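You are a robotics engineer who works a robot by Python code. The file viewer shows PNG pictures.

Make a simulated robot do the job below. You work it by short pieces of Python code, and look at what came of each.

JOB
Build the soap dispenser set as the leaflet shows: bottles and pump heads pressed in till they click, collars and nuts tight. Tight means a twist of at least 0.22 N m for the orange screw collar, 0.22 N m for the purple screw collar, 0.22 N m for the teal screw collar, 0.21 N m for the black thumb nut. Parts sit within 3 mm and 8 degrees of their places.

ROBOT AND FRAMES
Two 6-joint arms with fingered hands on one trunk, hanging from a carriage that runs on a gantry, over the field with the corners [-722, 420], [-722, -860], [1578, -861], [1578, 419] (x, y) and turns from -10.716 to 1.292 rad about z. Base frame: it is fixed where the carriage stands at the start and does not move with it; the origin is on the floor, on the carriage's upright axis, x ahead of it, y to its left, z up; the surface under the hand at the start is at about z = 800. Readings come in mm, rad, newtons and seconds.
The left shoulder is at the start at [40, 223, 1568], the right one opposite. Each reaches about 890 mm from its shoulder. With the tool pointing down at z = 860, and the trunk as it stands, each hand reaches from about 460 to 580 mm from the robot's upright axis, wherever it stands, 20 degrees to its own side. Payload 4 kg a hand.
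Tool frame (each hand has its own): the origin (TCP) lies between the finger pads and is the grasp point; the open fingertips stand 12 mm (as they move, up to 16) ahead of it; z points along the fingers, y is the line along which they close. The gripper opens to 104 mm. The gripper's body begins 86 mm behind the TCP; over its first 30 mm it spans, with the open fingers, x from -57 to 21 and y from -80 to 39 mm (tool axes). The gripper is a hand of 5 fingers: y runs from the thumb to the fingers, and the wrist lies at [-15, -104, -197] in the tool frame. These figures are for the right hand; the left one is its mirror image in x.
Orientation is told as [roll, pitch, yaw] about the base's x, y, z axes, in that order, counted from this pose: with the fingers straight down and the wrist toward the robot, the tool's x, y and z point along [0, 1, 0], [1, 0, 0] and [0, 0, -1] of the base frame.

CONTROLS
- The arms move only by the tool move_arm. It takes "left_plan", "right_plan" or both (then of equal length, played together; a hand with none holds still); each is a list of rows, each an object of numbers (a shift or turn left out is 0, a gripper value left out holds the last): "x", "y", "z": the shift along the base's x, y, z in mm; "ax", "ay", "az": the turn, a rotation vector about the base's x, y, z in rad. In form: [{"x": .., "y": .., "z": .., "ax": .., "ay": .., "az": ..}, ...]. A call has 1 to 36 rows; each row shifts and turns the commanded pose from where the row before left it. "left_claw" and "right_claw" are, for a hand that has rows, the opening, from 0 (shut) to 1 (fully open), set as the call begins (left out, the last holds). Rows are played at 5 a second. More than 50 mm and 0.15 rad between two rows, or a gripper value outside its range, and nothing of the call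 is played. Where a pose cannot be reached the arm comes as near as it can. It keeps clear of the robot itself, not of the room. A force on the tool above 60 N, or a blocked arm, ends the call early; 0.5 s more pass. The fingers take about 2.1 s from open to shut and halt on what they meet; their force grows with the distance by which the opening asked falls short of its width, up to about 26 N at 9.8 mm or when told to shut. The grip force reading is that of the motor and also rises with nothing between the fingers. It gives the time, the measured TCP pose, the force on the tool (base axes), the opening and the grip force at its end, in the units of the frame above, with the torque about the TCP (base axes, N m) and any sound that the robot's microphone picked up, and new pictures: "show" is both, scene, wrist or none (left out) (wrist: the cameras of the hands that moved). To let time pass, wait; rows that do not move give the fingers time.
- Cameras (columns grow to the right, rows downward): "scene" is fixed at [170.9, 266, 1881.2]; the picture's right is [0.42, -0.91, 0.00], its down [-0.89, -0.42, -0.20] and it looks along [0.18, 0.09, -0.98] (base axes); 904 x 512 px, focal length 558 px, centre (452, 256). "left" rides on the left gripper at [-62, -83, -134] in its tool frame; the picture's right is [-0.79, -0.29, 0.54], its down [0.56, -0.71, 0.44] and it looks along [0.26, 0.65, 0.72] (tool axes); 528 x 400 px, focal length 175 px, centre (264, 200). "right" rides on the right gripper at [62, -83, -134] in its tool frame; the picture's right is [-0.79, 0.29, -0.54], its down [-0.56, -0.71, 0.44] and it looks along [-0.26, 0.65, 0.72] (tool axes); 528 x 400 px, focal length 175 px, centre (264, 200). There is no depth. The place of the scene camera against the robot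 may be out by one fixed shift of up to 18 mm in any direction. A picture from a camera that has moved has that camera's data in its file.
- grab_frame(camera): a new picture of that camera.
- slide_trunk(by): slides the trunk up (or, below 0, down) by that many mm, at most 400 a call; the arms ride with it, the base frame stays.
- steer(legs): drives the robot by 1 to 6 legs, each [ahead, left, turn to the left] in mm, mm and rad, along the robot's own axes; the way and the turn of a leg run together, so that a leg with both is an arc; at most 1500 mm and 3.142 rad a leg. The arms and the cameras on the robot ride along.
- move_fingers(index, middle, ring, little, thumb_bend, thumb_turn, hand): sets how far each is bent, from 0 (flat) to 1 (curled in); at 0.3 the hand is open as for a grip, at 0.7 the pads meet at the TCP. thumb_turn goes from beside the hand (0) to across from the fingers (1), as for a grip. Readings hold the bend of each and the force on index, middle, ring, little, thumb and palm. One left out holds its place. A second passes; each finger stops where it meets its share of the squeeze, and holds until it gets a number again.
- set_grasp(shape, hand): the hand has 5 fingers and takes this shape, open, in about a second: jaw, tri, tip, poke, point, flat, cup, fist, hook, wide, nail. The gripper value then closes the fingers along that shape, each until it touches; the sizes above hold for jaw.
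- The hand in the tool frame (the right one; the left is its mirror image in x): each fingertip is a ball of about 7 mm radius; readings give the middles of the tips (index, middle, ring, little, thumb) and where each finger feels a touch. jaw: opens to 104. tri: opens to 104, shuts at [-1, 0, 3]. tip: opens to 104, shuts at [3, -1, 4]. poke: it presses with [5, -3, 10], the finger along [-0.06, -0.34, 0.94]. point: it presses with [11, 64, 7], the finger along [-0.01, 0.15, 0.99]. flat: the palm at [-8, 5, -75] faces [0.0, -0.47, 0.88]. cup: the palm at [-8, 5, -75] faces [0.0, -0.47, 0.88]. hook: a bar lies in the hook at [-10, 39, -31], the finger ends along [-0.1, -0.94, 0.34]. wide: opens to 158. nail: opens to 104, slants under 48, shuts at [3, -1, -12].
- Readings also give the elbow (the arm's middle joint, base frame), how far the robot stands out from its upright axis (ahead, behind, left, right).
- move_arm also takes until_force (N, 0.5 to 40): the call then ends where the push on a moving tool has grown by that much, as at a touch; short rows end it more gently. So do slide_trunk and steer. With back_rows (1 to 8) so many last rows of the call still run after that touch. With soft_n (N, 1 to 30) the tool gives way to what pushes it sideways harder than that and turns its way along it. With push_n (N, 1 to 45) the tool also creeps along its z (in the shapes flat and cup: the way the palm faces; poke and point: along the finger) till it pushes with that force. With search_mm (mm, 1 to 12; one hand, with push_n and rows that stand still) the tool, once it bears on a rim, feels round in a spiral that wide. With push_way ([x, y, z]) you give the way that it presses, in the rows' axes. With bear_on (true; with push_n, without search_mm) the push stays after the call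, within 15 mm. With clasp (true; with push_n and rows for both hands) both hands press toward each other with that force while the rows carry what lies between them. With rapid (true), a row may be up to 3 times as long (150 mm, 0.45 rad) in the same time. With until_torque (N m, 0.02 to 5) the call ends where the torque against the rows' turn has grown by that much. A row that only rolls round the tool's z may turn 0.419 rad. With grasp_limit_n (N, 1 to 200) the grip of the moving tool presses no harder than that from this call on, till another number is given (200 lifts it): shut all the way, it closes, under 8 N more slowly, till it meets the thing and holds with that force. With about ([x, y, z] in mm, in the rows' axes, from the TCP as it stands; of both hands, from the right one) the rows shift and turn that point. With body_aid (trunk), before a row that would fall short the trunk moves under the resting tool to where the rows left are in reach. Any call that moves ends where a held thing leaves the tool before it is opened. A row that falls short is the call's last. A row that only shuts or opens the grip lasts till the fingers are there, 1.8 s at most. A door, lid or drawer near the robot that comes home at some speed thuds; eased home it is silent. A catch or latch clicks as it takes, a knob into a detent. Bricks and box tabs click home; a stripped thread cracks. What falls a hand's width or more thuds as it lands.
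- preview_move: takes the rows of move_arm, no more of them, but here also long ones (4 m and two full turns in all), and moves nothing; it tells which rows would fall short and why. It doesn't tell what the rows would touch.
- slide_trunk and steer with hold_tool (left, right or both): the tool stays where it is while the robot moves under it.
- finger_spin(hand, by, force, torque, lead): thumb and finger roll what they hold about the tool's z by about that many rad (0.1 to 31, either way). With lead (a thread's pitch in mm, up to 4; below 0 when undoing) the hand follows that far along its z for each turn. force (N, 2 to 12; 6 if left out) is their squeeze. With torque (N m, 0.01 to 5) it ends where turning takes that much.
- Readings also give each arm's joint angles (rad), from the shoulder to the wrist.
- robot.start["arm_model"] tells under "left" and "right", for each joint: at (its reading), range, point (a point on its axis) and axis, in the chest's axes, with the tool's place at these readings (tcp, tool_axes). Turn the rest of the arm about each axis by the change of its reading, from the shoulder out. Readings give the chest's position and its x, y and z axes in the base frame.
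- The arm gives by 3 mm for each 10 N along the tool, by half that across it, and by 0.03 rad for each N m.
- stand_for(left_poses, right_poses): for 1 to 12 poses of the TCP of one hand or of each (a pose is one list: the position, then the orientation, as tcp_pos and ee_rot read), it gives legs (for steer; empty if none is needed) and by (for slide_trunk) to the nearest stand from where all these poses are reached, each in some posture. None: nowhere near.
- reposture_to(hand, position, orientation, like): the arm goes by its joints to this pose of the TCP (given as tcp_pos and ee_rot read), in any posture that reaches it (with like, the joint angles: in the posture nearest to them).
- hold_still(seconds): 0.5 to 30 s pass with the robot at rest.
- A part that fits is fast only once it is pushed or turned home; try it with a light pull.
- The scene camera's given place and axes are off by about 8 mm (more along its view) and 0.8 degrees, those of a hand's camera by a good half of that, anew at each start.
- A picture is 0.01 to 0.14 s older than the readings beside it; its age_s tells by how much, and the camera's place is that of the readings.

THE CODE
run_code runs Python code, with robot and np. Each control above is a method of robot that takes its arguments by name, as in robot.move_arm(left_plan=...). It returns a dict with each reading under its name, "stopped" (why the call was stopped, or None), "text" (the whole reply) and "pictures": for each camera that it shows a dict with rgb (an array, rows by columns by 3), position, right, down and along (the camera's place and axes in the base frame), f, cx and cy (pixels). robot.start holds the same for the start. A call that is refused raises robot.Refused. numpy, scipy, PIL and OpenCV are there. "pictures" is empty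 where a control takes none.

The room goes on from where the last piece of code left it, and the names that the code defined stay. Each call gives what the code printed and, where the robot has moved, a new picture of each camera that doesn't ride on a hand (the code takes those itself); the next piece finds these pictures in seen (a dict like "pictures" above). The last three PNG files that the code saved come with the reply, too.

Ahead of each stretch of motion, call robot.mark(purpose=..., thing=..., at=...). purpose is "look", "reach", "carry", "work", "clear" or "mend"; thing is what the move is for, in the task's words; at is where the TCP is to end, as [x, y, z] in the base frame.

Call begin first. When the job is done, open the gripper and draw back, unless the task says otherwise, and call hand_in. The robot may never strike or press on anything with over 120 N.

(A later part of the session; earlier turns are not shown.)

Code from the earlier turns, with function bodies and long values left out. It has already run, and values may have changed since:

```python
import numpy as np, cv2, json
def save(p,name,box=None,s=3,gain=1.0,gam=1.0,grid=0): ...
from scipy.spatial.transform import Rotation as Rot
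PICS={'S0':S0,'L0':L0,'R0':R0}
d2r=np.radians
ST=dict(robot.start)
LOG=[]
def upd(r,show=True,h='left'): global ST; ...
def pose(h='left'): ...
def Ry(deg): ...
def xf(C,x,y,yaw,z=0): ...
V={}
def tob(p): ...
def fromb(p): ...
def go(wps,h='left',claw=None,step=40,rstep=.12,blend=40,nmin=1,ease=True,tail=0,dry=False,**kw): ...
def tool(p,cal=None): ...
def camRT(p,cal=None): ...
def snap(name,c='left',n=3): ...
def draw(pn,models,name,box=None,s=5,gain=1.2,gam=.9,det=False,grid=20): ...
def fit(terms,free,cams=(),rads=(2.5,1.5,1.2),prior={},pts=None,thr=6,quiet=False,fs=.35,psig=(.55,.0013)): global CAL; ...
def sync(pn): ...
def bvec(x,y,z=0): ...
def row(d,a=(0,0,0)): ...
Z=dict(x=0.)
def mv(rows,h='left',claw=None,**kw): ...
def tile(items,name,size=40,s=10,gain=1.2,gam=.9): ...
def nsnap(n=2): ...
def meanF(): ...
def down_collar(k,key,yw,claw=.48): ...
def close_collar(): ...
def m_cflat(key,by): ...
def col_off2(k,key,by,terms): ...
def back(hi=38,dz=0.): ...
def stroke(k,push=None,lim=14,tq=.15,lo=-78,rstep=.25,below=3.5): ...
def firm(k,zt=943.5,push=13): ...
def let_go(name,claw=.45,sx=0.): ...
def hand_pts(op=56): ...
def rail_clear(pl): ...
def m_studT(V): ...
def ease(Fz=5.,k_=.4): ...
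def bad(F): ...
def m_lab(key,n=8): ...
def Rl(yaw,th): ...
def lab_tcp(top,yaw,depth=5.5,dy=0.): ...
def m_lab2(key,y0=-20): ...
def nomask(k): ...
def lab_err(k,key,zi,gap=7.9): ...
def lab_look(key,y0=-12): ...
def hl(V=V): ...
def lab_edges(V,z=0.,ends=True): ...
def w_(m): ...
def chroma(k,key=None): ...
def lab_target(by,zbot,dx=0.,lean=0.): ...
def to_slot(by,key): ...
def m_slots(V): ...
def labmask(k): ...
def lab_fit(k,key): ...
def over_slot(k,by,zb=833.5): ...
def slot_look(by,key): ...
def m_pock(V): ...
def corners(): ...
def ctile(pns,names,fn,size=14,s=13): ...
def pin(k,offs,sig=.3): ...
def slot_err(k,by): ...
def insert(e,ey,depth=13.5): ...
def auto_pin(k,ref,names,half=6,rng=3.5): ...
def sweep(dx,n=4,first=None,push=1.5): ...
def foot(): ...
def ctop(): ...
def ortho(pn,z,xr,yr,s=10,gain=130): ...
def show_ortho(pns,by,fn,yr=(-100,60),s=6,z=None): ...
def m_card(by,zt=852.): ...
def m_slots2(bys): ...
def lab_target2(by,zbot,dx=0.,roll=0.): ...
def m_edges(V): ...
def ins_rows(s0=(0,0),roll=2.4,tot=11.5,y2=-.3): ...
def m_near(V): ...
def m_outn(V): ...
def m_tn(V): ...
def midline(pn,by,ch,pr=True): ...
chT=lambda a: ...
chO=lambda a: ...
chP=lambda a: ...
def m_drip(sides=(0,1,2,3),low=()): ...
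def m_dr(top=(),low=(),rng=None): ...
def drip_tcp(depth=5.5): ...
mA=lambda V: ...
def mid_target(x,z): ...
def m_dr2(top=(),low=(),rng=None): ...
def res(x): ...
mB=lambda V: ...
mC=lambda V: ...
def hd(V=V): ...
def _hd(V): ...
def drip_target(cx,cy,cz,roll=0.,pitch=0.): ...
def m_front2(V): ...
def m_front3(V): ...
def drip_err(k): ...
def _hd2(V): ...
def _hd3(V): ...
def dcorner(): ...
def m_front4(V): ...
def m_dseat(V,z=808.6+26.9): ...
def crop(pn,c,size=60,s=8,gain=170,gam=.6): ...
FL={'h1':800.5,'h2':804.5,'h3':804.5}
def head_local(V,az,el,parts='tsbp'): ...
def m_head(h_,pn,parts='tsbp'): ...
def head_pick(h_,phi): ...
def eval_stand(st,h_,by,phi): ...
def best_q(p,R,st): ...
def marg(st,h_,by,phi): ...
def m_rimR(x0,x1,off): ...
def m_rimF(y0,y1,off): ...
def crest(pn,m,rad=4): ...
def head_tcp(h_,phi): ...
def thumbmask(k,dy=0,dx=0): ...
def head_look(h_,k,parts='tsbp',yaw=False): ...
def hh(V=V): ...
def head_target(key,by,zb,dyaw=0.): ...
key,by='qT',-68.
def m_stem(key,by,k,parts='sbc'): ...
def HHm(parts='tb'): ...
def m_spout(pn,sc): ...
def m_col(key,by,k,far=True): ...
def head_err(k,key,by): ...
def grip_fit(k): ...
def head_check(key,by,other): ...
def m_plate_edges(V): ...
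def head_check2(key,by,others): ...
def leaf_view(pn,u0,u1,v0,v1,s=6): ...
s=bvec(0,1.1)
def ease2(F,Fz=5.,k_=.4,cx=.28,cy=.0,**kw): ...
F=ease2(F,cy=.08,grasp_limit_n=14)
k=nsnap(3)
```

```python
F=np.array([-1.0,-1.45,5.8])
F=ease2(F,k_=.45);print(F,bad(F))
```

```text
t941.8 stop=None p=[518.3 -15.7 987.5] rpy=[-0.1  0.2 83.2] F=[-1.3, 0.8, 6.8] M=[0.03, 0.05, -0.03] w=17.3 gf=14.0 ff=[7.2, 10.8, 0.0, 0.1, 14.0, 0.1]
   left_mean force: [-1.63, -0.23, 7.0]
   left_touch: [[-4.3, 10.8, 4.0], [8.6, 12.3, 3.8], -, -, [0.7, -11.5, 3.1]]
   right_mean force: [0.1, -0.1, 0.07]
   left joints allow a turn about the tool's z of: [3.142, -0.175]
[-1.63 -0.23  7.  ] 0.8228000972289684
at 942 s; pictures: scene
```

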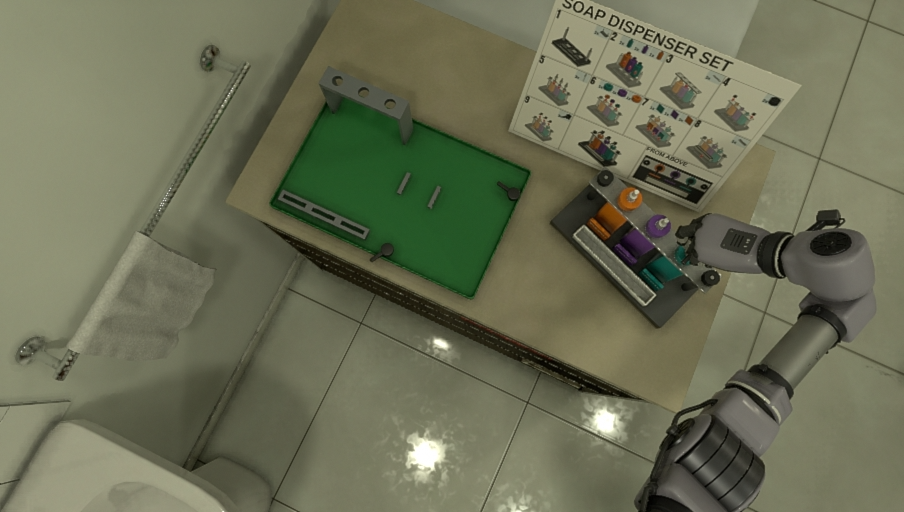

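```python
def let_go2(name,claw=.38):
    p0,_=pose();robot.mark(purpose='clear',thing=name,at=[p0[0],p0[1],p0[2]+36])
    mv([row([0,0,.8]),row([0,0,1]),row([0,0,4]),row([0,0,9]),row([0,0,13]),row([0,0,9])],claw=claw)
let_go2('pump head')
k=nsnap(3);nomask(k);snap('S198','scene',3)
fit([(k,m_col('qP',0,k,True)),(k,m_col('qO',68,k,False))],[],(k,),rads=(1.8,1.3,1.2),thr=5,psig=(1.,.0013))
V.update(HTz=971.,HTw=0.,HTx=V['sTx'],HTy=V['sTy'])
def m_hseat(key,by,pn,parts='tbp'):
    t=camRT(PICS[pn])[1];d=t-fromb([0,by,980]);az=np.arctan2(d[1],d[0])-d2r(V['bw']+180);el=np.degrees(np.arcsin(d[2]/np.linalg.norm(d)))
    def f(V):
        c=fromb([V[key+'x'],by+V[key+'y'],0]);return xf(head_local(V,az,el,parts),c[0],c[1],V['bw']+180+V[key+'w'],V[key+'z'])
    return f
draw(k,[m_hseat('HT',by,k),m_col('qT',by,k)],'a.png',(235,200,330,295),s=10,gain=1.3,gam=.8)
```

```text
t944.8 stop=None p=[ 515.7  -16.7 1021.7] rpy=[-0.1  0.4 83.2] F=[0.4, 0.0, 0.1] M=[0.01, -0.01, -0.01] w=39.6 gf=0.1 ff=[0.0, 0.1, 0.1, 0.0, 0.0, 0.1]
   left joints allow a turn about the tool's z of: [3.316, -0.175]
   heard: pop
L198 [ 1.14 -1.1  -0.81] [-0.01 -0.01 -0.01] sd [0.26 0.54 0.71]
L198:22:0.13 L198:16:0.16
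a.png box [235, 200, 330, 295] s 10
at 945 s; pictures: scene, a.png
```

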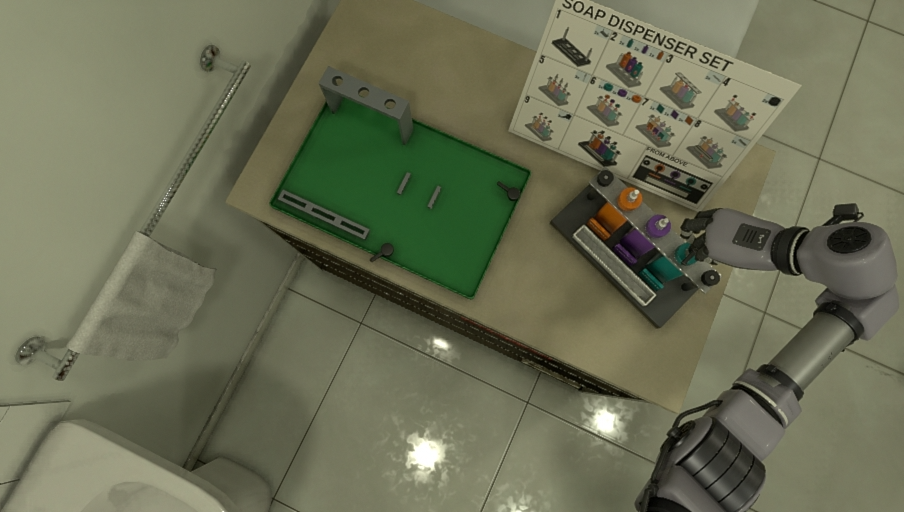

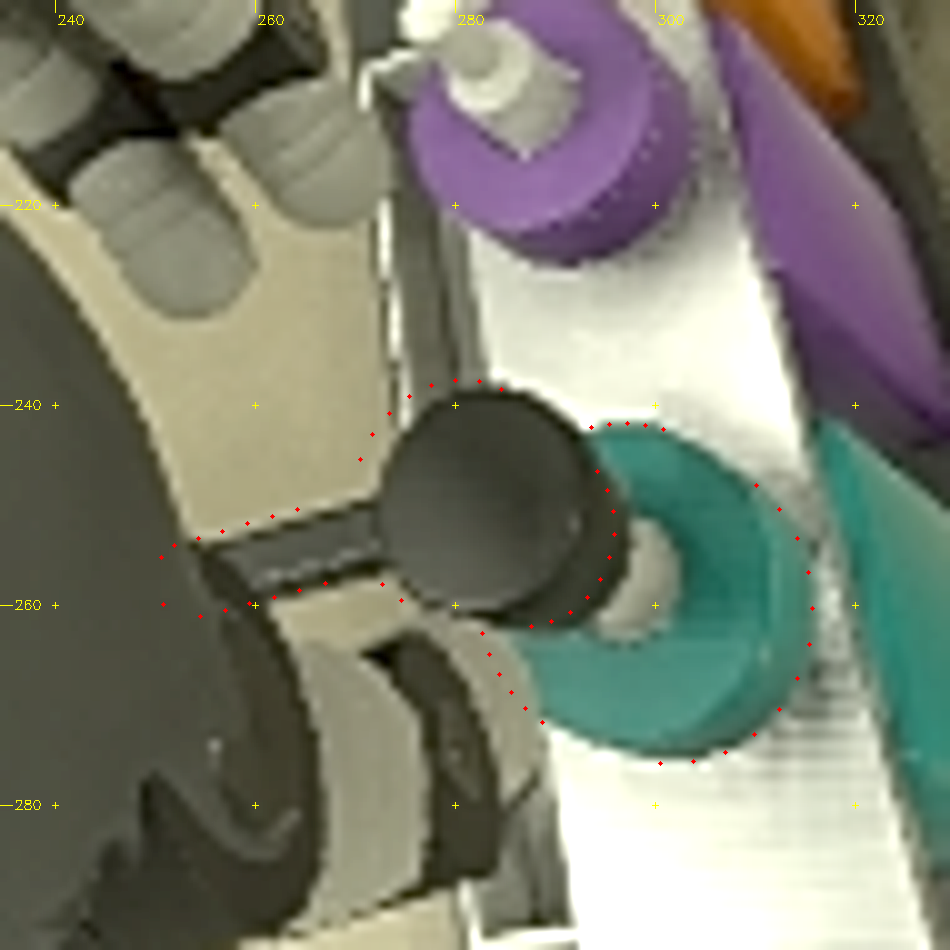

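```python
V['HTz']=968.
thumbmask(k,4,0)
fit([(k,m_hseat('HT',by,k)),('S198',m_hseat('HT',by,'S198','p'))],['HTx','HTy','HTz','HTw'],rads=(1.5,1.2),thr=5,prior=dict(HTx=(V['sTx'],.5),HTy=(V['sTy'],.5),HTz=3,HTw=4))
draw(k,[m_hseat('HT',by,k),m_col('qT',by,k)],'b.png',(240,225,325,285),s=10,gain=1.3,gam=.8)
top=fromb([V['HTx'],by+V['HTy'],V['HTz']+V['aH']])
PK=np.array([-5.,-3.,10.]);Rp=pose()[1]
robot.mark(purpose='mend',thing='pump head and teal bottle',at=(top-Rp@PK).tolist())
upd(robot.set_grasp(shape='poke',hand='left'));print(ST['left_fingertips'])
k=nsnap(3);nomask(k)
fit([(k,m_col('qP',0,k,True)),(k,m_col('qO',68,k,False))],[],(k,),rads=(1.8,1.3,1.2),thr=5,psig=(1.,.0013))
tp,tR=tool(PICS[k]);print('tip from top',tp+tR@ST['left_fingertips'][0]-top)
draw(k,[m_hseat('HT',by,k),m_col('qT',by,k)],'a.png',(200,160,330,300),s=7,gain=1.3,gam=.8)
```

```text
HTx=0.88(0.28), HTy=0.33(0.23), HTz=967.78(0.53), HTw=-0.98(0.56)
L198:29:0.18 S198:13:0.30
b.png box [240, 225, 325, 285] s 10
t946.4 stop=None p=[ 515.6  -16.7 1021.4] rpy=[-0.1  0.3 83.2] F=[-0.8, -0.2, -0.2] M=[0.01, -0.02, -0.01] w=0.1 gf=0.0 ff=[0.1, 0.0, 0.0, 0.1, 0.1, 0.1]
[[-5.5, 6.3, 5.5], [10.0, -3.0, -42.0], [25.8, -7.2, -52.2], [41.6, -8.8, -56.1], [-10.2, 0.7, -38.4]]
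L199 [ 0.78 -1.19 -0.88] [-0.02 -0.   -0.  ] sd [0.26 0.55 0.72]
L199:22:0.12 L199:16:0.07
tip from top [ 8.06  2.93 27.93]
a.png box [200, 160, 330, 300] s 7
at 946 s; pictures: scene, b.png, a.png
```

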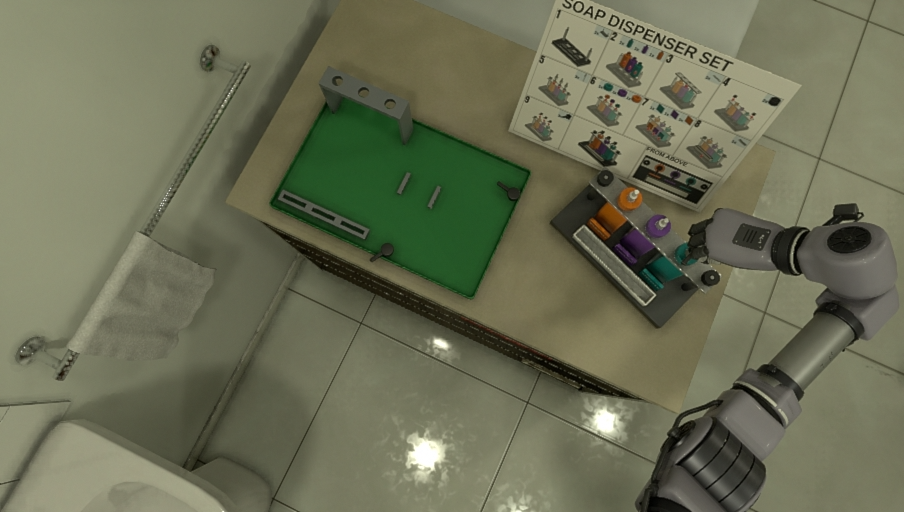

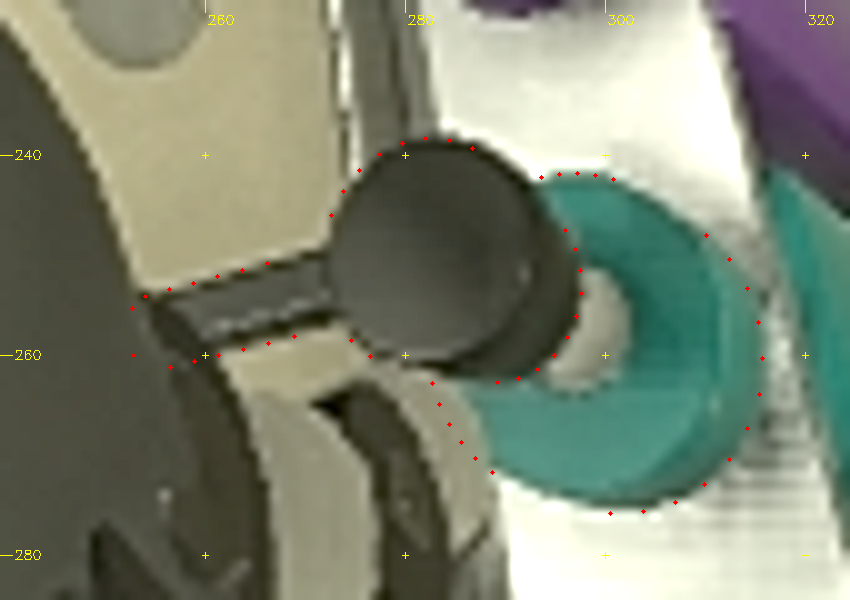

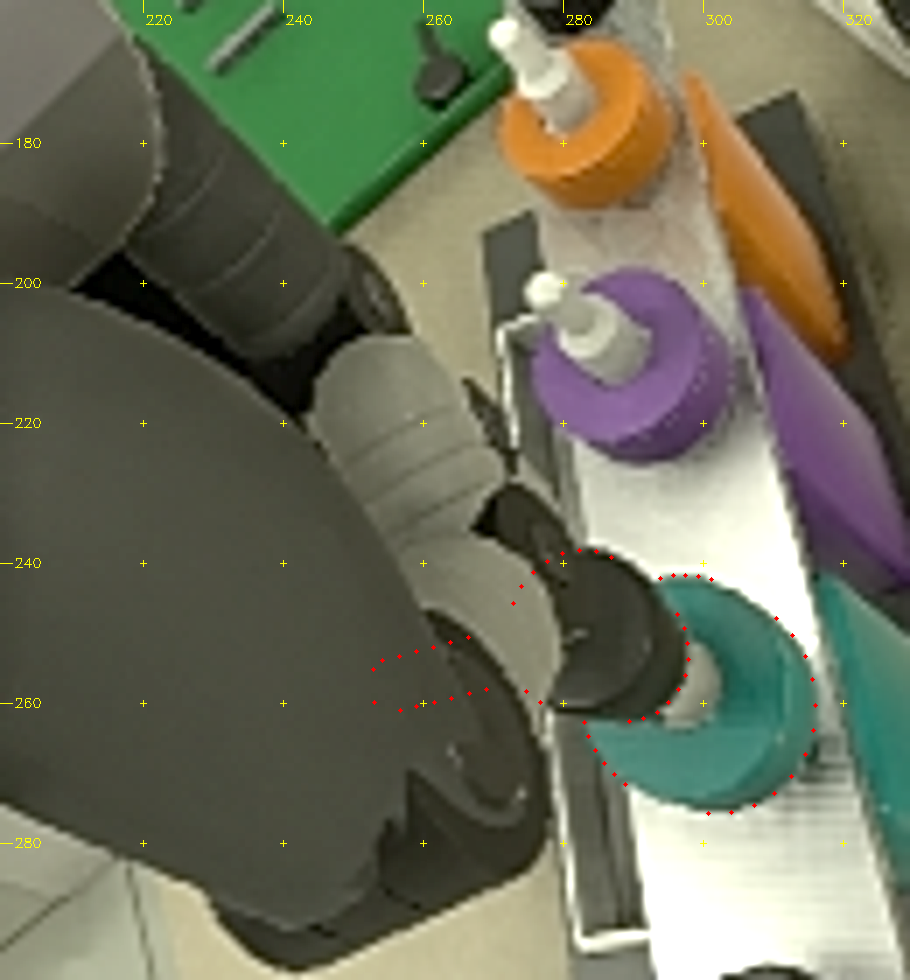

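```python
d=top-(tp+tR@ST['left_fingertips'][0])
mv([row([d[0]*.5,d[1]*.5,-4]),row([d[0]*.42,d[1]*.42,-5]),row([0,0,-5]),row([0,0,-3]),Z],until_force=2)
def tip_check(top,others):
    k=nsnap(3);nomask(k)
    fit([(k,m_col('q'+o,b,k,True)) for o,b in others],[],(k,),rads=(1.8,1.3,1.2),thr=5,psig=(1.,.0013),quiet=True)
    tp,tR=tool(PICS[k]);e=tp+tR@ST['left_fingertips'][0]-top;print('tip',ST['left_fingertips'][0],'from top',e.round(2));return k,e
k,e=tip_check(top,[('P',0),('O',68)])
```

```text
t947.8 stop=None p=[ 506.3  -18.5 1004.5] rpy=[-0.1  0.3 83.3] F=[-0.1, 0.0, -0.6] M=[0.0, 0.02, 0.04] w=0.1 gf=0.0 ff=[0.0, 0.0, 0.0, 0.0, 0.0, 0.0]
   left joints allow a turn about the tool's z of: [3.316, -0.175]
tip [-5.3, 0.0, 3.4] from top [-0.82 -4.69 13.1 ]
at 948 s; pictures: scene
```

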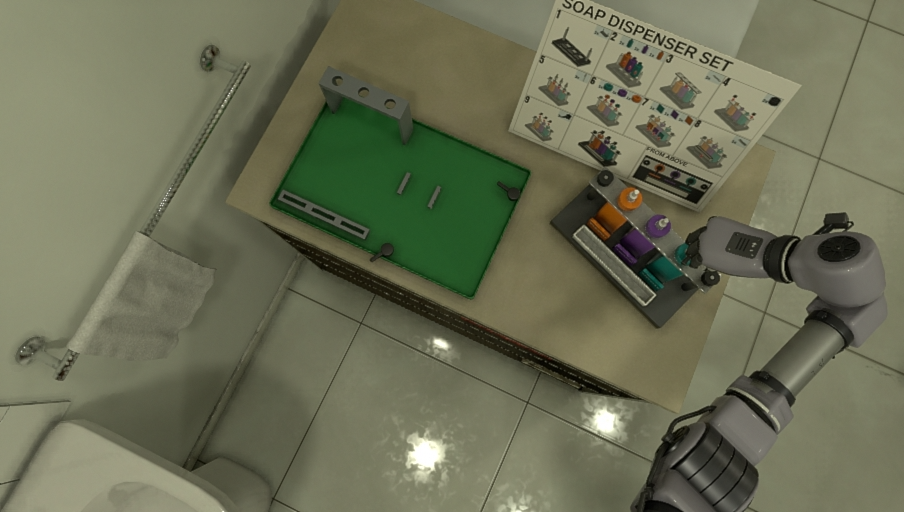

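```python
mv([row([-e[0]*.7,-e[1]*.85,-2]),row([0,0,-1.5]),row([0,0,-1.5]),row([0,0,-1.5]),row([0,0,-1.5]),row([0,0,-1.5])],until_force=1.5)
k,e=tip_check(top,[('P',0),('O',68)])
if np.hypot(*e[:2])<3:
    mv([Z]*7,push_n=13,push_way=[0,0,-1])
    upd(robot.hold_still(seconds=.5));F=meanF();print(ST['left_fingertips'][0])
```

```text
t949.4 stop=stopped in row 6 (left hand): the force on the tool changed by as much as was asked; the commanded pose now lies on the row's line, as far along as the tool got p=[508.6 -14.2 996.9] rpy=[-0.1  0.4 83.2] F=[-0.4, 0.3, 0.7] M=[0.01, 0.03, 0.01] w=0.1 gf=0.0 ff=[0.6, 0.0, 0.0, 0.0, 0.0, 0.1]
   left_touch: [[-2.1, 1.4, 10.7], -, -, -, -]
   left joints allow a turn about the tool's z of: [3.316, -0.175]
   heard: snap
   stopped in row 6 (left hand): the force on the tool changed by as much as was asked; the commanded pose now lies on the row's line, as far along as the tool got
tip [-5.3, 0.0, 3.4] from top [ 0.33 -0.39  6.28]
t951.3 stop=None p=[510.2 -15.2 995.1] rpy=[-0.3  0.  83.3] F=[-3.0, 0.1, 13.6] M=[0.0, -0.01, -0.01] w=0.1 gf=0.2 ff=[13.0, 0.1, 0.0, 0.0, 0.0, 0.1]
   left_mean force: [-2.09, 2.45, 11.21]
   left_touch: [[-2.2, 0.0, 9.5], -, -, -, -]
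   right_mean force: [-0.21, -0.07, -0.31]
   left joints allow a turn about the tool's z of: [3.316, -0.175]
t951.8 stop=None p=[510.2 -15.6 995.1] rpy=[-0.3  0.  83.3] F=[-3.2, 0.0, 14.1] M=[0.05, 0.02, -0.03] w=0.1 gf=0.0 ff=[13.6, 0.0, 0.0, 0.0, 0.1, 0.1]
   left_mean force: [-2.67, 0.93, 13.47]
   left_touch: [[-2.0, 1.1, 8.6], -, -, -, -]
   right_mean force: [0.22, -0.2, 0.03]
[-4.6, -2.5, 1.8]
at 952 s; pictures: scene
```

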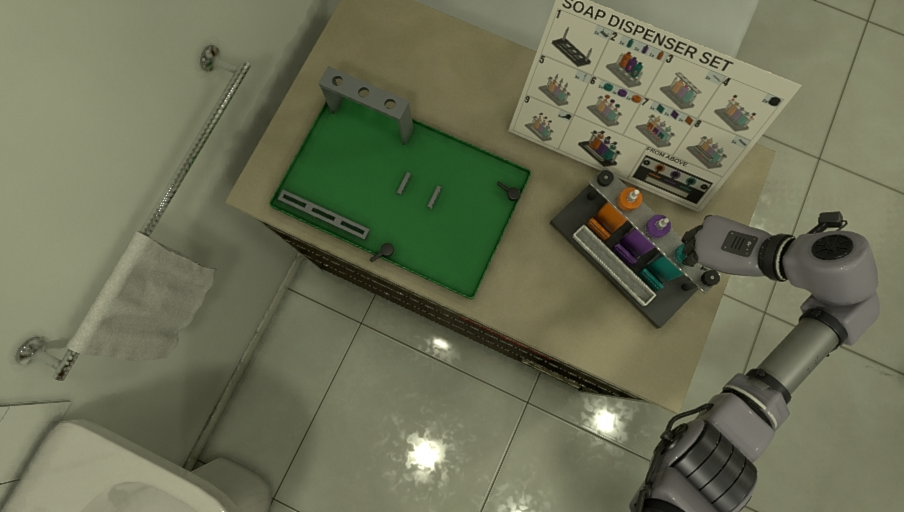

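```python
mv([row([0,0,1.2]),row([0,0,1.2]),row([0,0,1.]),Z,Z,Z,Z]);F=meanF();print(F,bad(F),ST['left_fingertips'][0])
```

```text
t953.3 stop=None p=[511.1 -16.  996.3] rpy=[-0.5 -0.2 83.2] F=[-1.8, -1.5, 9.3] M=[0.02, -0.01, -0.01] w=0.1 gf=0.2 ff=[9.5, 0.0, 0.0, 0.0, 0.0, 0.0]
   left_mean force: [-0.97, -1.58, 10.02]
   left_touch: [[-1.7, 2.9, 10.2], -, -, -, -]
   right_mean force: [0.05, -0.01, 0.05]
   left joints allow a turn about the tool's z of: [3.316, -0.175]
[-0.97 -1.58 10.02] 1.5970002379461314 [-4.3, 0.2, 3.8]
at 953 s; pictures: scene
```

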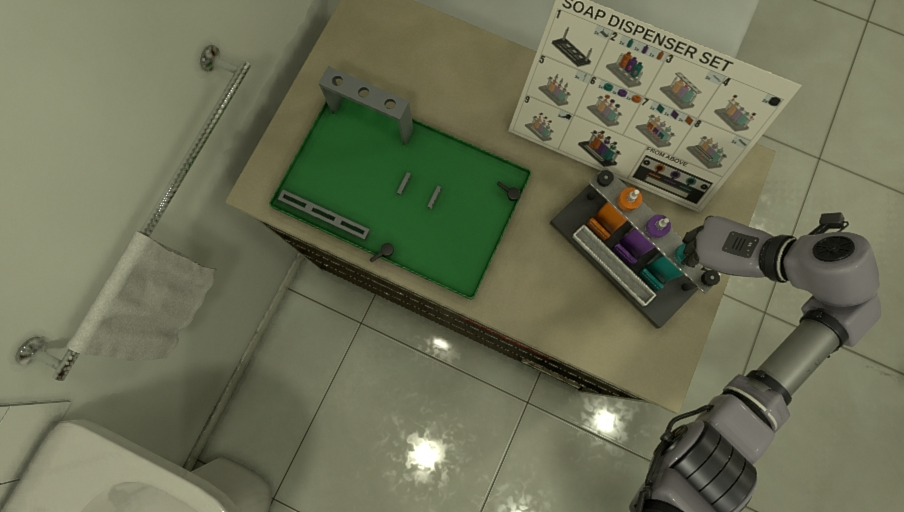

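```python
mv([row([-.15,-.5,.8]),row([-.1,-.3,.9]),row([0,0,.8]),Z,Z,Z,Z]);F=meanF();print(F,bad(F),ST['left_fingertips'][0])
```

```text
t955.2 stop=None p=[509.8 -15.9 999. ] rpy=[-0.3 -0.1 83.2] F=[-0.1, -0.6, 4.0] M=[-0.02, -0.01, -0.02] w=0.1 gf=0.0 ff=[4.6, 0.0, 0.1, 0.0, 0.1, 0.0]
   left_mean force: [-0.48, -1.2, 4.69]
   left_touch: [[-3.5, 4.8, 11.8], -, -, -, -]
   right_mean force: [0.21, -0.09, 0.03]
   left joints allow a turn about the tool's z of: [3.316, -0.175]
[-0.48 -1.2   4.69] 1.2028532080017078 [-5.8, 2.3, 3.5]
at 955 s; pictures: scene
```

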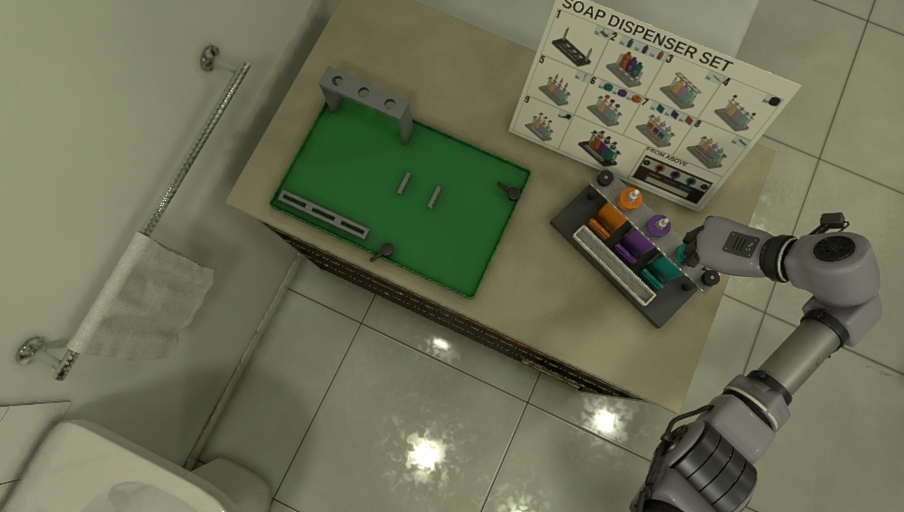

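```python
mv([row([-.05,-.5,.7]),row([0,-.4,.8]),Z,Z,Z,Z]);F=meanF();print(F,ST['left_fingertips'][0])
if np.hypot(*F[:2])<1.0:
    robot.mark(purpose='clear',thing='pump head',at=(pose()[0]+[0,0,22]).tolist())
    mv([row([0,-.3,1.5]),row([0,0,3]),row([0,0,7]),row([0,0,7]),row([0,0,4])])
```

```text
t956.9 stop=None p=[506.3 -15.8 997.7] rpy=[-0.2 -0.1 83.3] F=[-0.2, 0.5, 0.7] M=[0.01, -0.01, 0.01] w=0.1 gf=0.0 ff=[0.6, 0.0, 0.1, 0.1, 0.1, 0.0]
   left_mean force: [0.77, 0.34, 2.09]
   left_touch: [[-8.7, -1.2, 10.0], -, -, -, -]
   right_mean force: [-0.07, 0.15, 0.04]
   left joints allow a turn about the tool's z of: [3.316, -0.175]
   heard: pop
[0.77 0.34 2.09] [-5.1, -2.8, 2.4]
t958.3 stop=None p=[ 508.2  -19.  1018.9] rpy=[-0.2 -0.1 83.3] F=[-0.5, 0.0, 0.0] M=[-0.04, 0.04, -0.02] w=0.1 gf=0.1 ff=[0.0, 0.1, 0.0, 0.0, 0.0, 0.1]
   left joints allow a turn about the tool's z of: [3.316, -0.349]
   heard: snap
at 958 s; pictures: scene
```

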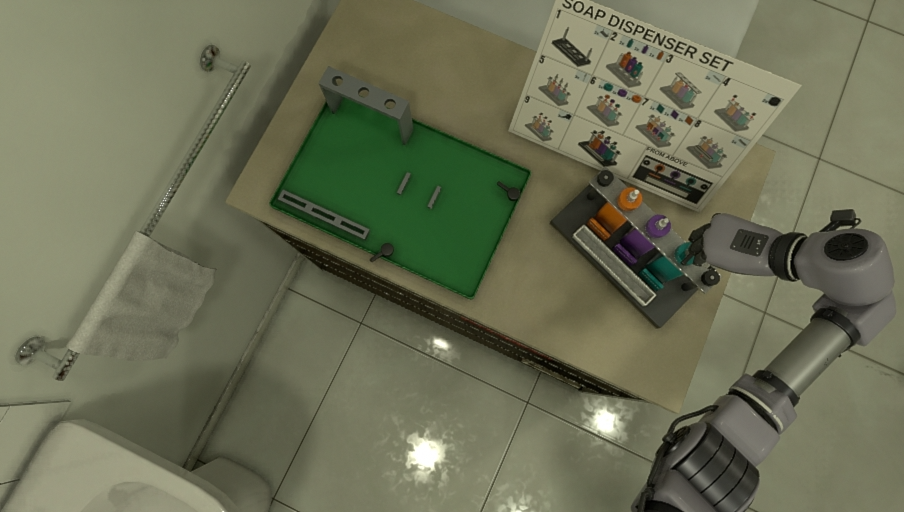

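```python
k=nsnap(4);nomask(k);snap('S200','scene',4)
fit([(k,m_col('qP',0,k,True)),(k,m_col('qO',68,k,False))],[],(k,),rads=(1.8,1.3,1.2),thr=5,psig=(1.,.0013))
V['wx'],V['wy']=V['qTx'],V['qTy'];fit([(k,m_col('w',by,k,True))],['wx','wy'],rads=(2,1.3,1.2),thr=5)
for pn in('L198','L199','L190'):
    V['wx'],V['wy']=V['qTx'],V['qTy'];print(pn,end=' ');nomask(pn);fit([(pn,m_col('w',by,pn,True))],['wx','wy'],rads=(2,1.3,1.2),thr=5)
tile([(k,[m_hseat('HT',by,k),m_col('qT',by,k)],fromb([0,by,965])),('S200',[m_hseat('HT',by,'S200','p')],fromb([-15,by,980]))],'a.png',size=70,s=11,gain=1.5,gam=.8)
for l in LOG[-14:]: print(l['time_s'],[x for x in l['text'].split('\n') if x.startswith('heard')],l['chest position'][2],l['left_joint angles'])
```

```text
L202 [ 0.95 -0.38 -0.48] [-0.   -0.01 -0.  ] sd [0.26 0.56 0.72]
L202:21:0.16 L202:16:0.08
wx=0.29(0.24), wy=-0.22(0.23)
L202:22:0.18
L198 wx=0.74(0.27), wy=-0.03(0.21)
L198:19:0.09
L199 wx=0.16(0.23), wy=-0.23(0.21)
L199:21:0.12
L190 wx=-0.10(0.23), wy=-0.22(0.22)
L190:22:0.12
938.7 ['heard: snap, snap'] 1390.3 [0.915, -0.161, 0.0, 0.553, -0.717, -1.658, 1.855]
939.2 [] 1390.2 [0.915, -0.161, 0.0, 0.553, -0.716, -1.658, 1.855]
940.5 [] 1390.2 [0.908, -0.161, 0.0, 0.569, -0.717, -1.665, 1.847]
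941.8 [] 1390.2 [0.909, -0.162, 0.0, 0.564, -0.719, -1.663, 1.85]
944.8 ['heard: pop'] 1390.2 [0.906, -0.169, 0.0, 0.682, -0.731, -1.751, 1.778]
946.4 [] 1390.2 [0.906, -0.169, 0.0, 0.679, -0.731, -1.751, 1.78]
947.8 [] 1390.2 [0.869, -0.175, 0.0, 0.695, -0.737, -1.735, 1.796]
949.4 ['heard: snap'] 1390.2 [0.867, -0.168, 0.0, 0.679, -0.731, -1.719, 1.801]
951.3 [] 1390.1 [0.869, -0.168, 0.0, 0.665, -0.733, -1.709, 1.812]
951.8 [] 1390.1 [0.869, -0.168, 0.0, 0.665, -0.733, -1.709, 1.812]
953.3 [] 1390.1 [0.864, -0.171, 0.0, 0.677, -0.738, -1.71, 1.81]
955.2 [] 1390.1 [0.866, -0.171, 0.0, 0.679, -0.738, -1.714, 1.808]
956.9 ['heard: pop'] 1390.1 [0.86, -0.171, 0.0, 0.688, -0.738, -1.719, 1.805]
958.3 ['heard: snap'] 1390.1 [0.871, -0.176, 0.0, 0.735, -0.747, -1.765, 1.77]
at 958 s; pictures: t.png, a.png
```

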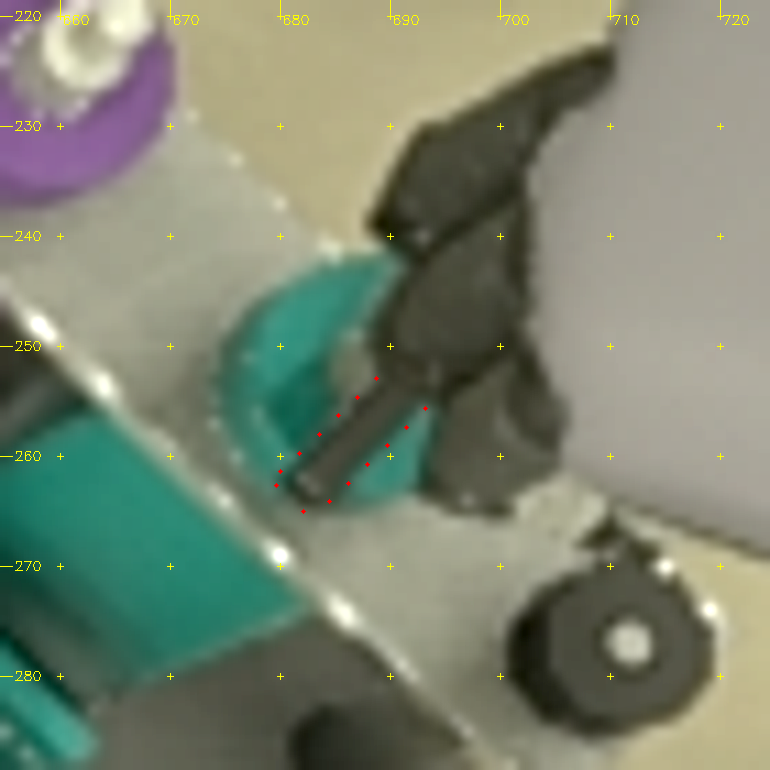

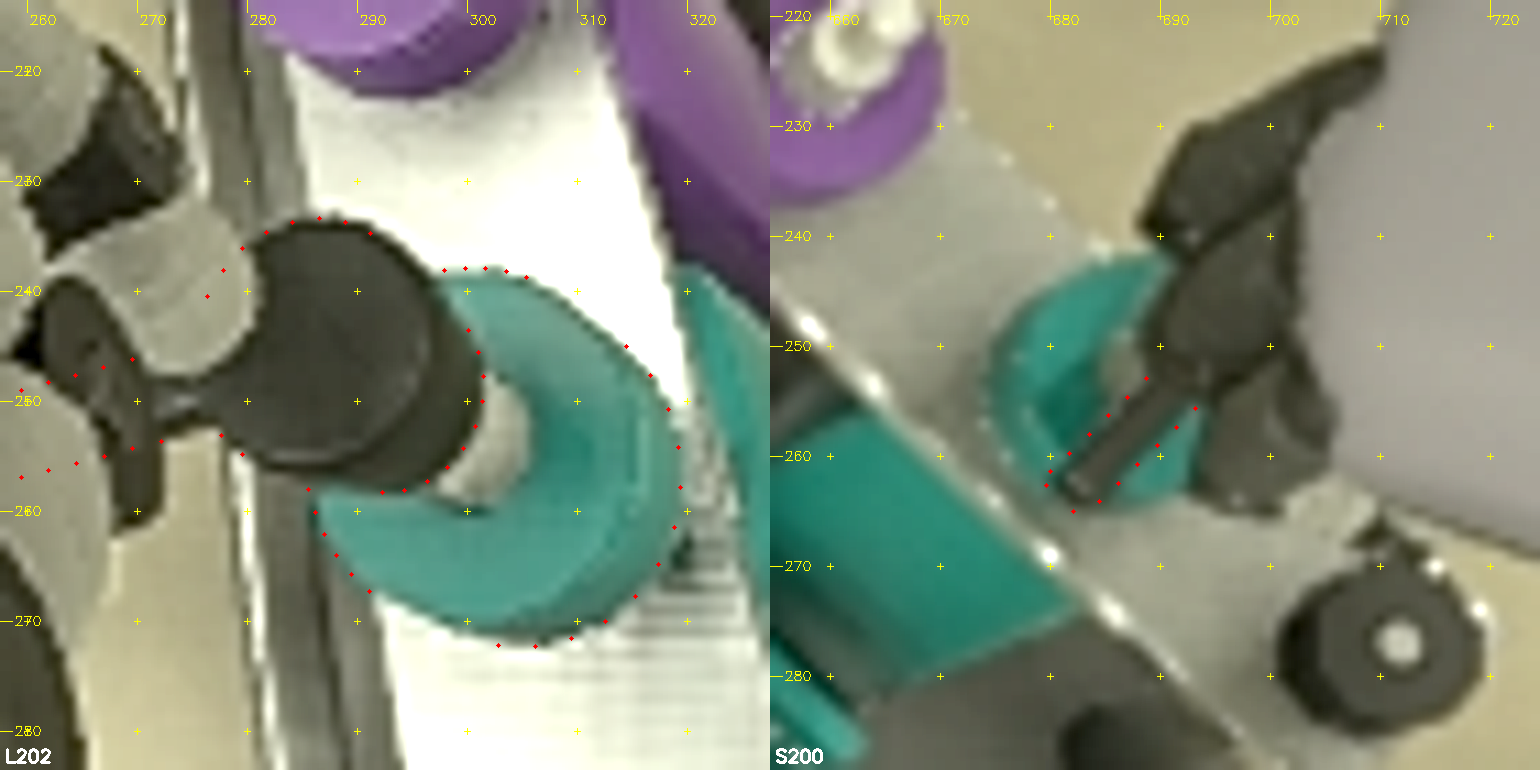

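```python
h_='h2';phi=17.
g,Rg=head_tcp(h_,phi)
robot.mark(purpose='reach',thing='pump head',at=g.tolist())
p0,R0_=pose()
wps=[(np.array([505,130,1020.]),Ry(50)),(np.array([515,265,965.]),Ry(15)),(g+[0,0,60],Rg),(g+[0,0,24],None)]
pl=go(wps,step=32,blend=45,dry=True);print([tob(p).round().tolist() for p,R in pl])
upd(robot.set_grasp(shape='tri',hand='left'))
go(wps,step=32,blend=45,claw=.34,tail=1)
k=nsnap(3);print(ST['left_fingertips']);q=head_look(h_,k,'tp')
draw(k,[m_head(h_,k)],'a.png',(220,190,330,300),s=8,gain=1.5,gam=.75)
```

```text
left n=15 err=0.0 margin=0.24 maxjump=0.19 q=[ 0.53  0.5   0.72  0.47 -0.69 -0.04] elbow=[ 139.  198. 1145.] elbow max y=221 min z=1107
[[-10.0, -59.0, 1019.0], [-21.0, -31.0, 1019.0], [-33.0, -3.0, 1019.0], [-45.0, 25.0, 1020.0], [-56.0, 52.0, 1018.0], [-65.0, 78.0, 1012.0], [-74.0, 104.0, 1003.0], [-81.0, 129.0, 993.0], [-89.0, 154.0, 982.0], [-96.0, 179.0, 968.0], [-101.0, 200.0, 946.0], [-103.0, 216.0, 918.0], [-104.0, 227.0, 889.0], [-105.0, 233.0, 858.0], [-105.0, 233.0, 847.0]]
t959.2 stop=None p=[ 508.3  -19.1 1018.9] rpy=[-0.2 -0.1 83.3] F=[-0.4, 0.1, -0.2] M=[0.01, 0.02, 0.05] w=95.0 gf=0.1 ff=[0.0, 0.1, 0.1, 0.0, 0.0, 0.1]
t962.8 stop=None p=[527.1 300.1 847.1] rpy=[0.2 0.3 5.3] F=[0.2, 1.2, 0.2] M=[-0.04, 0.0, 0.0] w=35.7 gf=0.1 ff=[0.1, 0.1, 0.1, 0.1, 0.1, 0.0]
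   left joints allow a turn about the tool's z of: [0.175, -0.873]
[[-8.0, 25.2, 3.6], [10.4, 23.6, 3.9], [25.6, -6.9, -55.3], [42.0, -10.5, -60.8], [-0.3, -25.4, 3.6]]
h2x=526.01(0.24), h2y=304.24(0.63)
L203:9:0.18
head top in tool [ 3.43 -0.19 23.17]
a.png box [220, 190, 330, 300] s 8
at 963 s; pictures: scene, a.png
```

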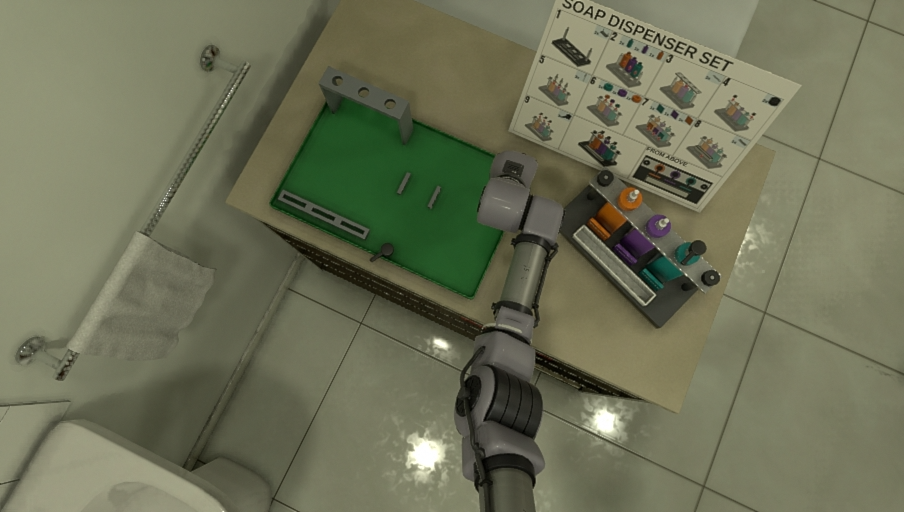

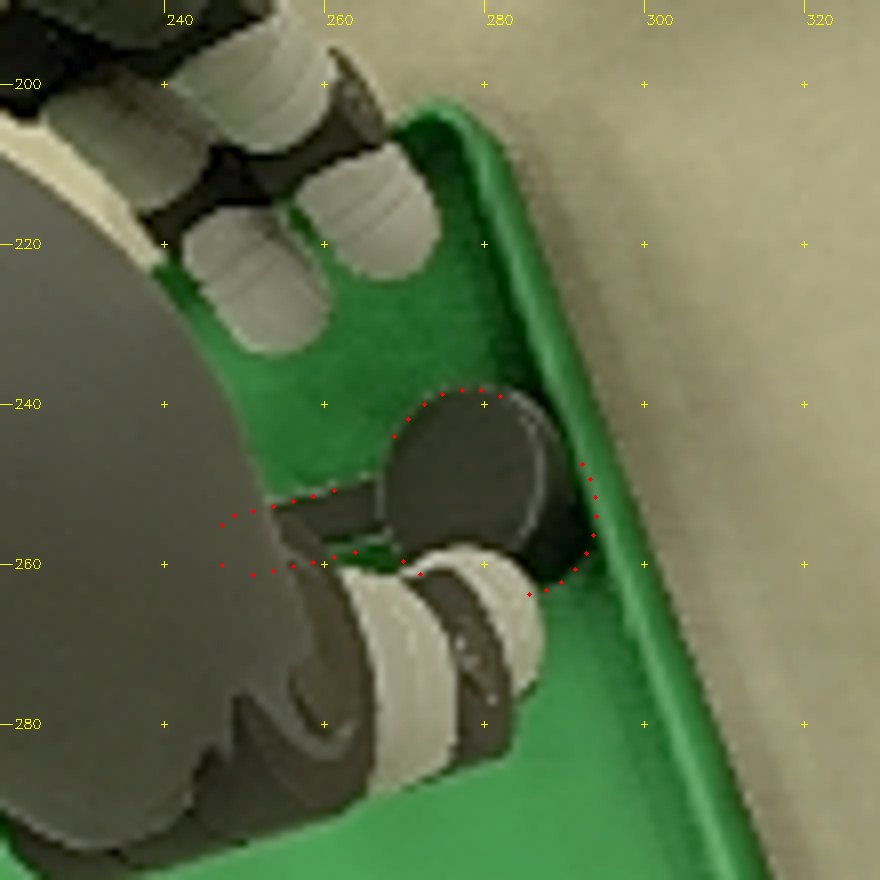

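```python
V['h2x'],V['h2y']=526.7,304.5;AX=np.array([2.2,1.2,0.]);phi=20.
g,Rg=head_tcp(h_,phi);g=g+[0,0,.6]
sync(k);p0,R0_=pose();d=g-p0;a=Rot.from_matrix(Rg@R0_.T).as_rotvec()
mv([row([d[0]*.75,d[1]*.75,-5],a*.6),row([0,0,-7],a*.4),row([0,0,-6]),row([0,0,d[2]+18]),Z],until_force=3)
k=nsnap(3);q=head_look(h_,k,'tp')
draw(k,[m_head(h_,k)],'a.png',(230,200,310,280),s=11,gain=1.5,gam=.75)
```

```text
t964.3 stop=None p=[525.9 307.  825.4] rpy=[ 0.  -0.2  8.1] F=[0.6, 0.3, -0.1] M=[-0.01, 0.0, 0.02] w=35.7 gf=0.0 ff=[0.1, 0.0, 0.0, 0.1, 0.0, 0.0]
   left joints allow a turn about the tool's z of: [0.0, -0.698]
h2x=526.65(0.50), h2y=303.96(0.78)
L204:6:0.16
head top in tool [-2.55  0.91  1.05]
a.png box [230, 200, 310, 280] s 11
at 964 s; pictures: scene, a.png
```

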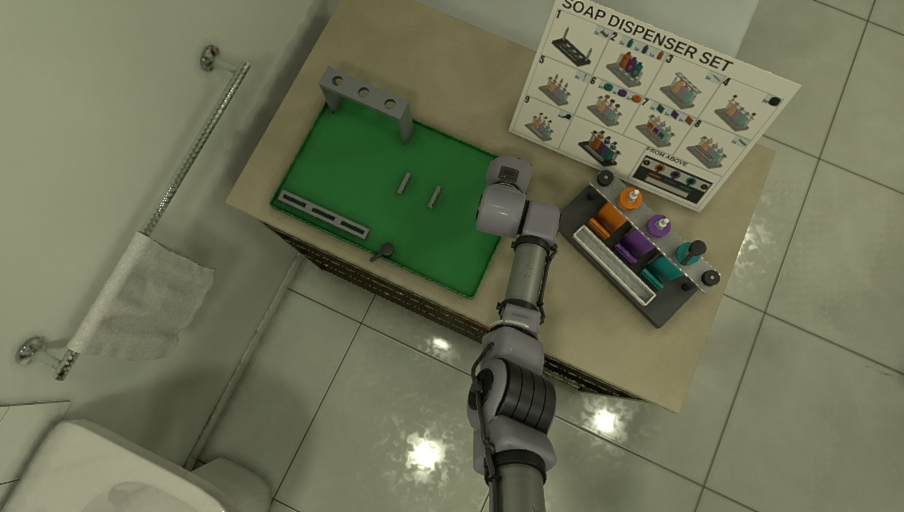

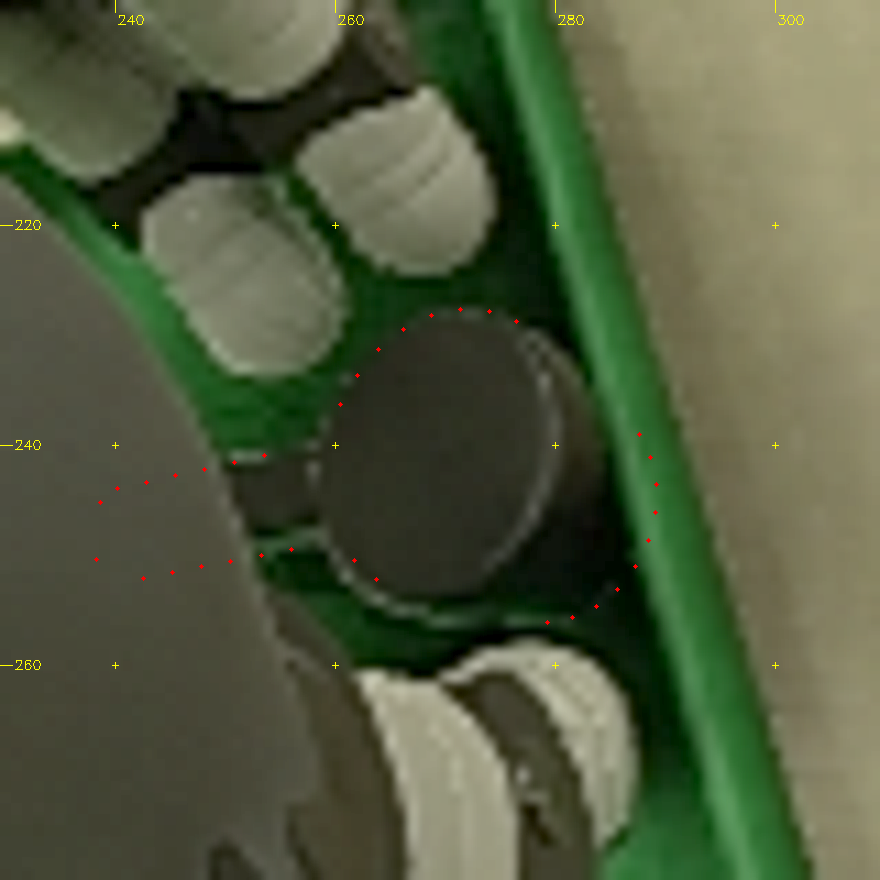

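```python
V['h2x'],V['h2y']=526.7,304.6
tp,tR=tool(PICS[k]);q=tR.T@(np.array([V[h_+'x'],V[h_+'y'],FL[h_]+V['aH']])-tp);print(q)
s=tR@np.array([(q[0]-AX[0])*.6,(q[1]-AX[1])*.6,0]);s[2]=-1.
mv([row(s*.6),row(s*.4),Z],until_force=3)
k=nsnap(3);q=head_look(h_,k,'tp')
draw(k,[m_head(h_,k)],'a.png',(230,200,310,280),s=11,gain=1.5,gam=.75)
```

```text
[-1.92  1.05  1.05]
t965.2 stop=None p=[525.1 304.2 823.2] rpy=[ 0.  -0.2  8.1] F=[0.5, 0.3, 0.0] M=[-0.01, -0.02, -0.04] w=35.7 gf=0.0 ff=[0.1, 0.0, 0.0, 0.0, 0.0, 0.0]
   left joints allow a turn about the tool's z of: [0.0, -0.698]
h2x=527.10(0.39), h2y=305.55(0.58)
L205:7:0.18
head top in tool [ 1.72  2.34 -0.6 ]
a.png box [230, 200, 310, 280] s 11
at 965 s; pictures: scene, a.png
```

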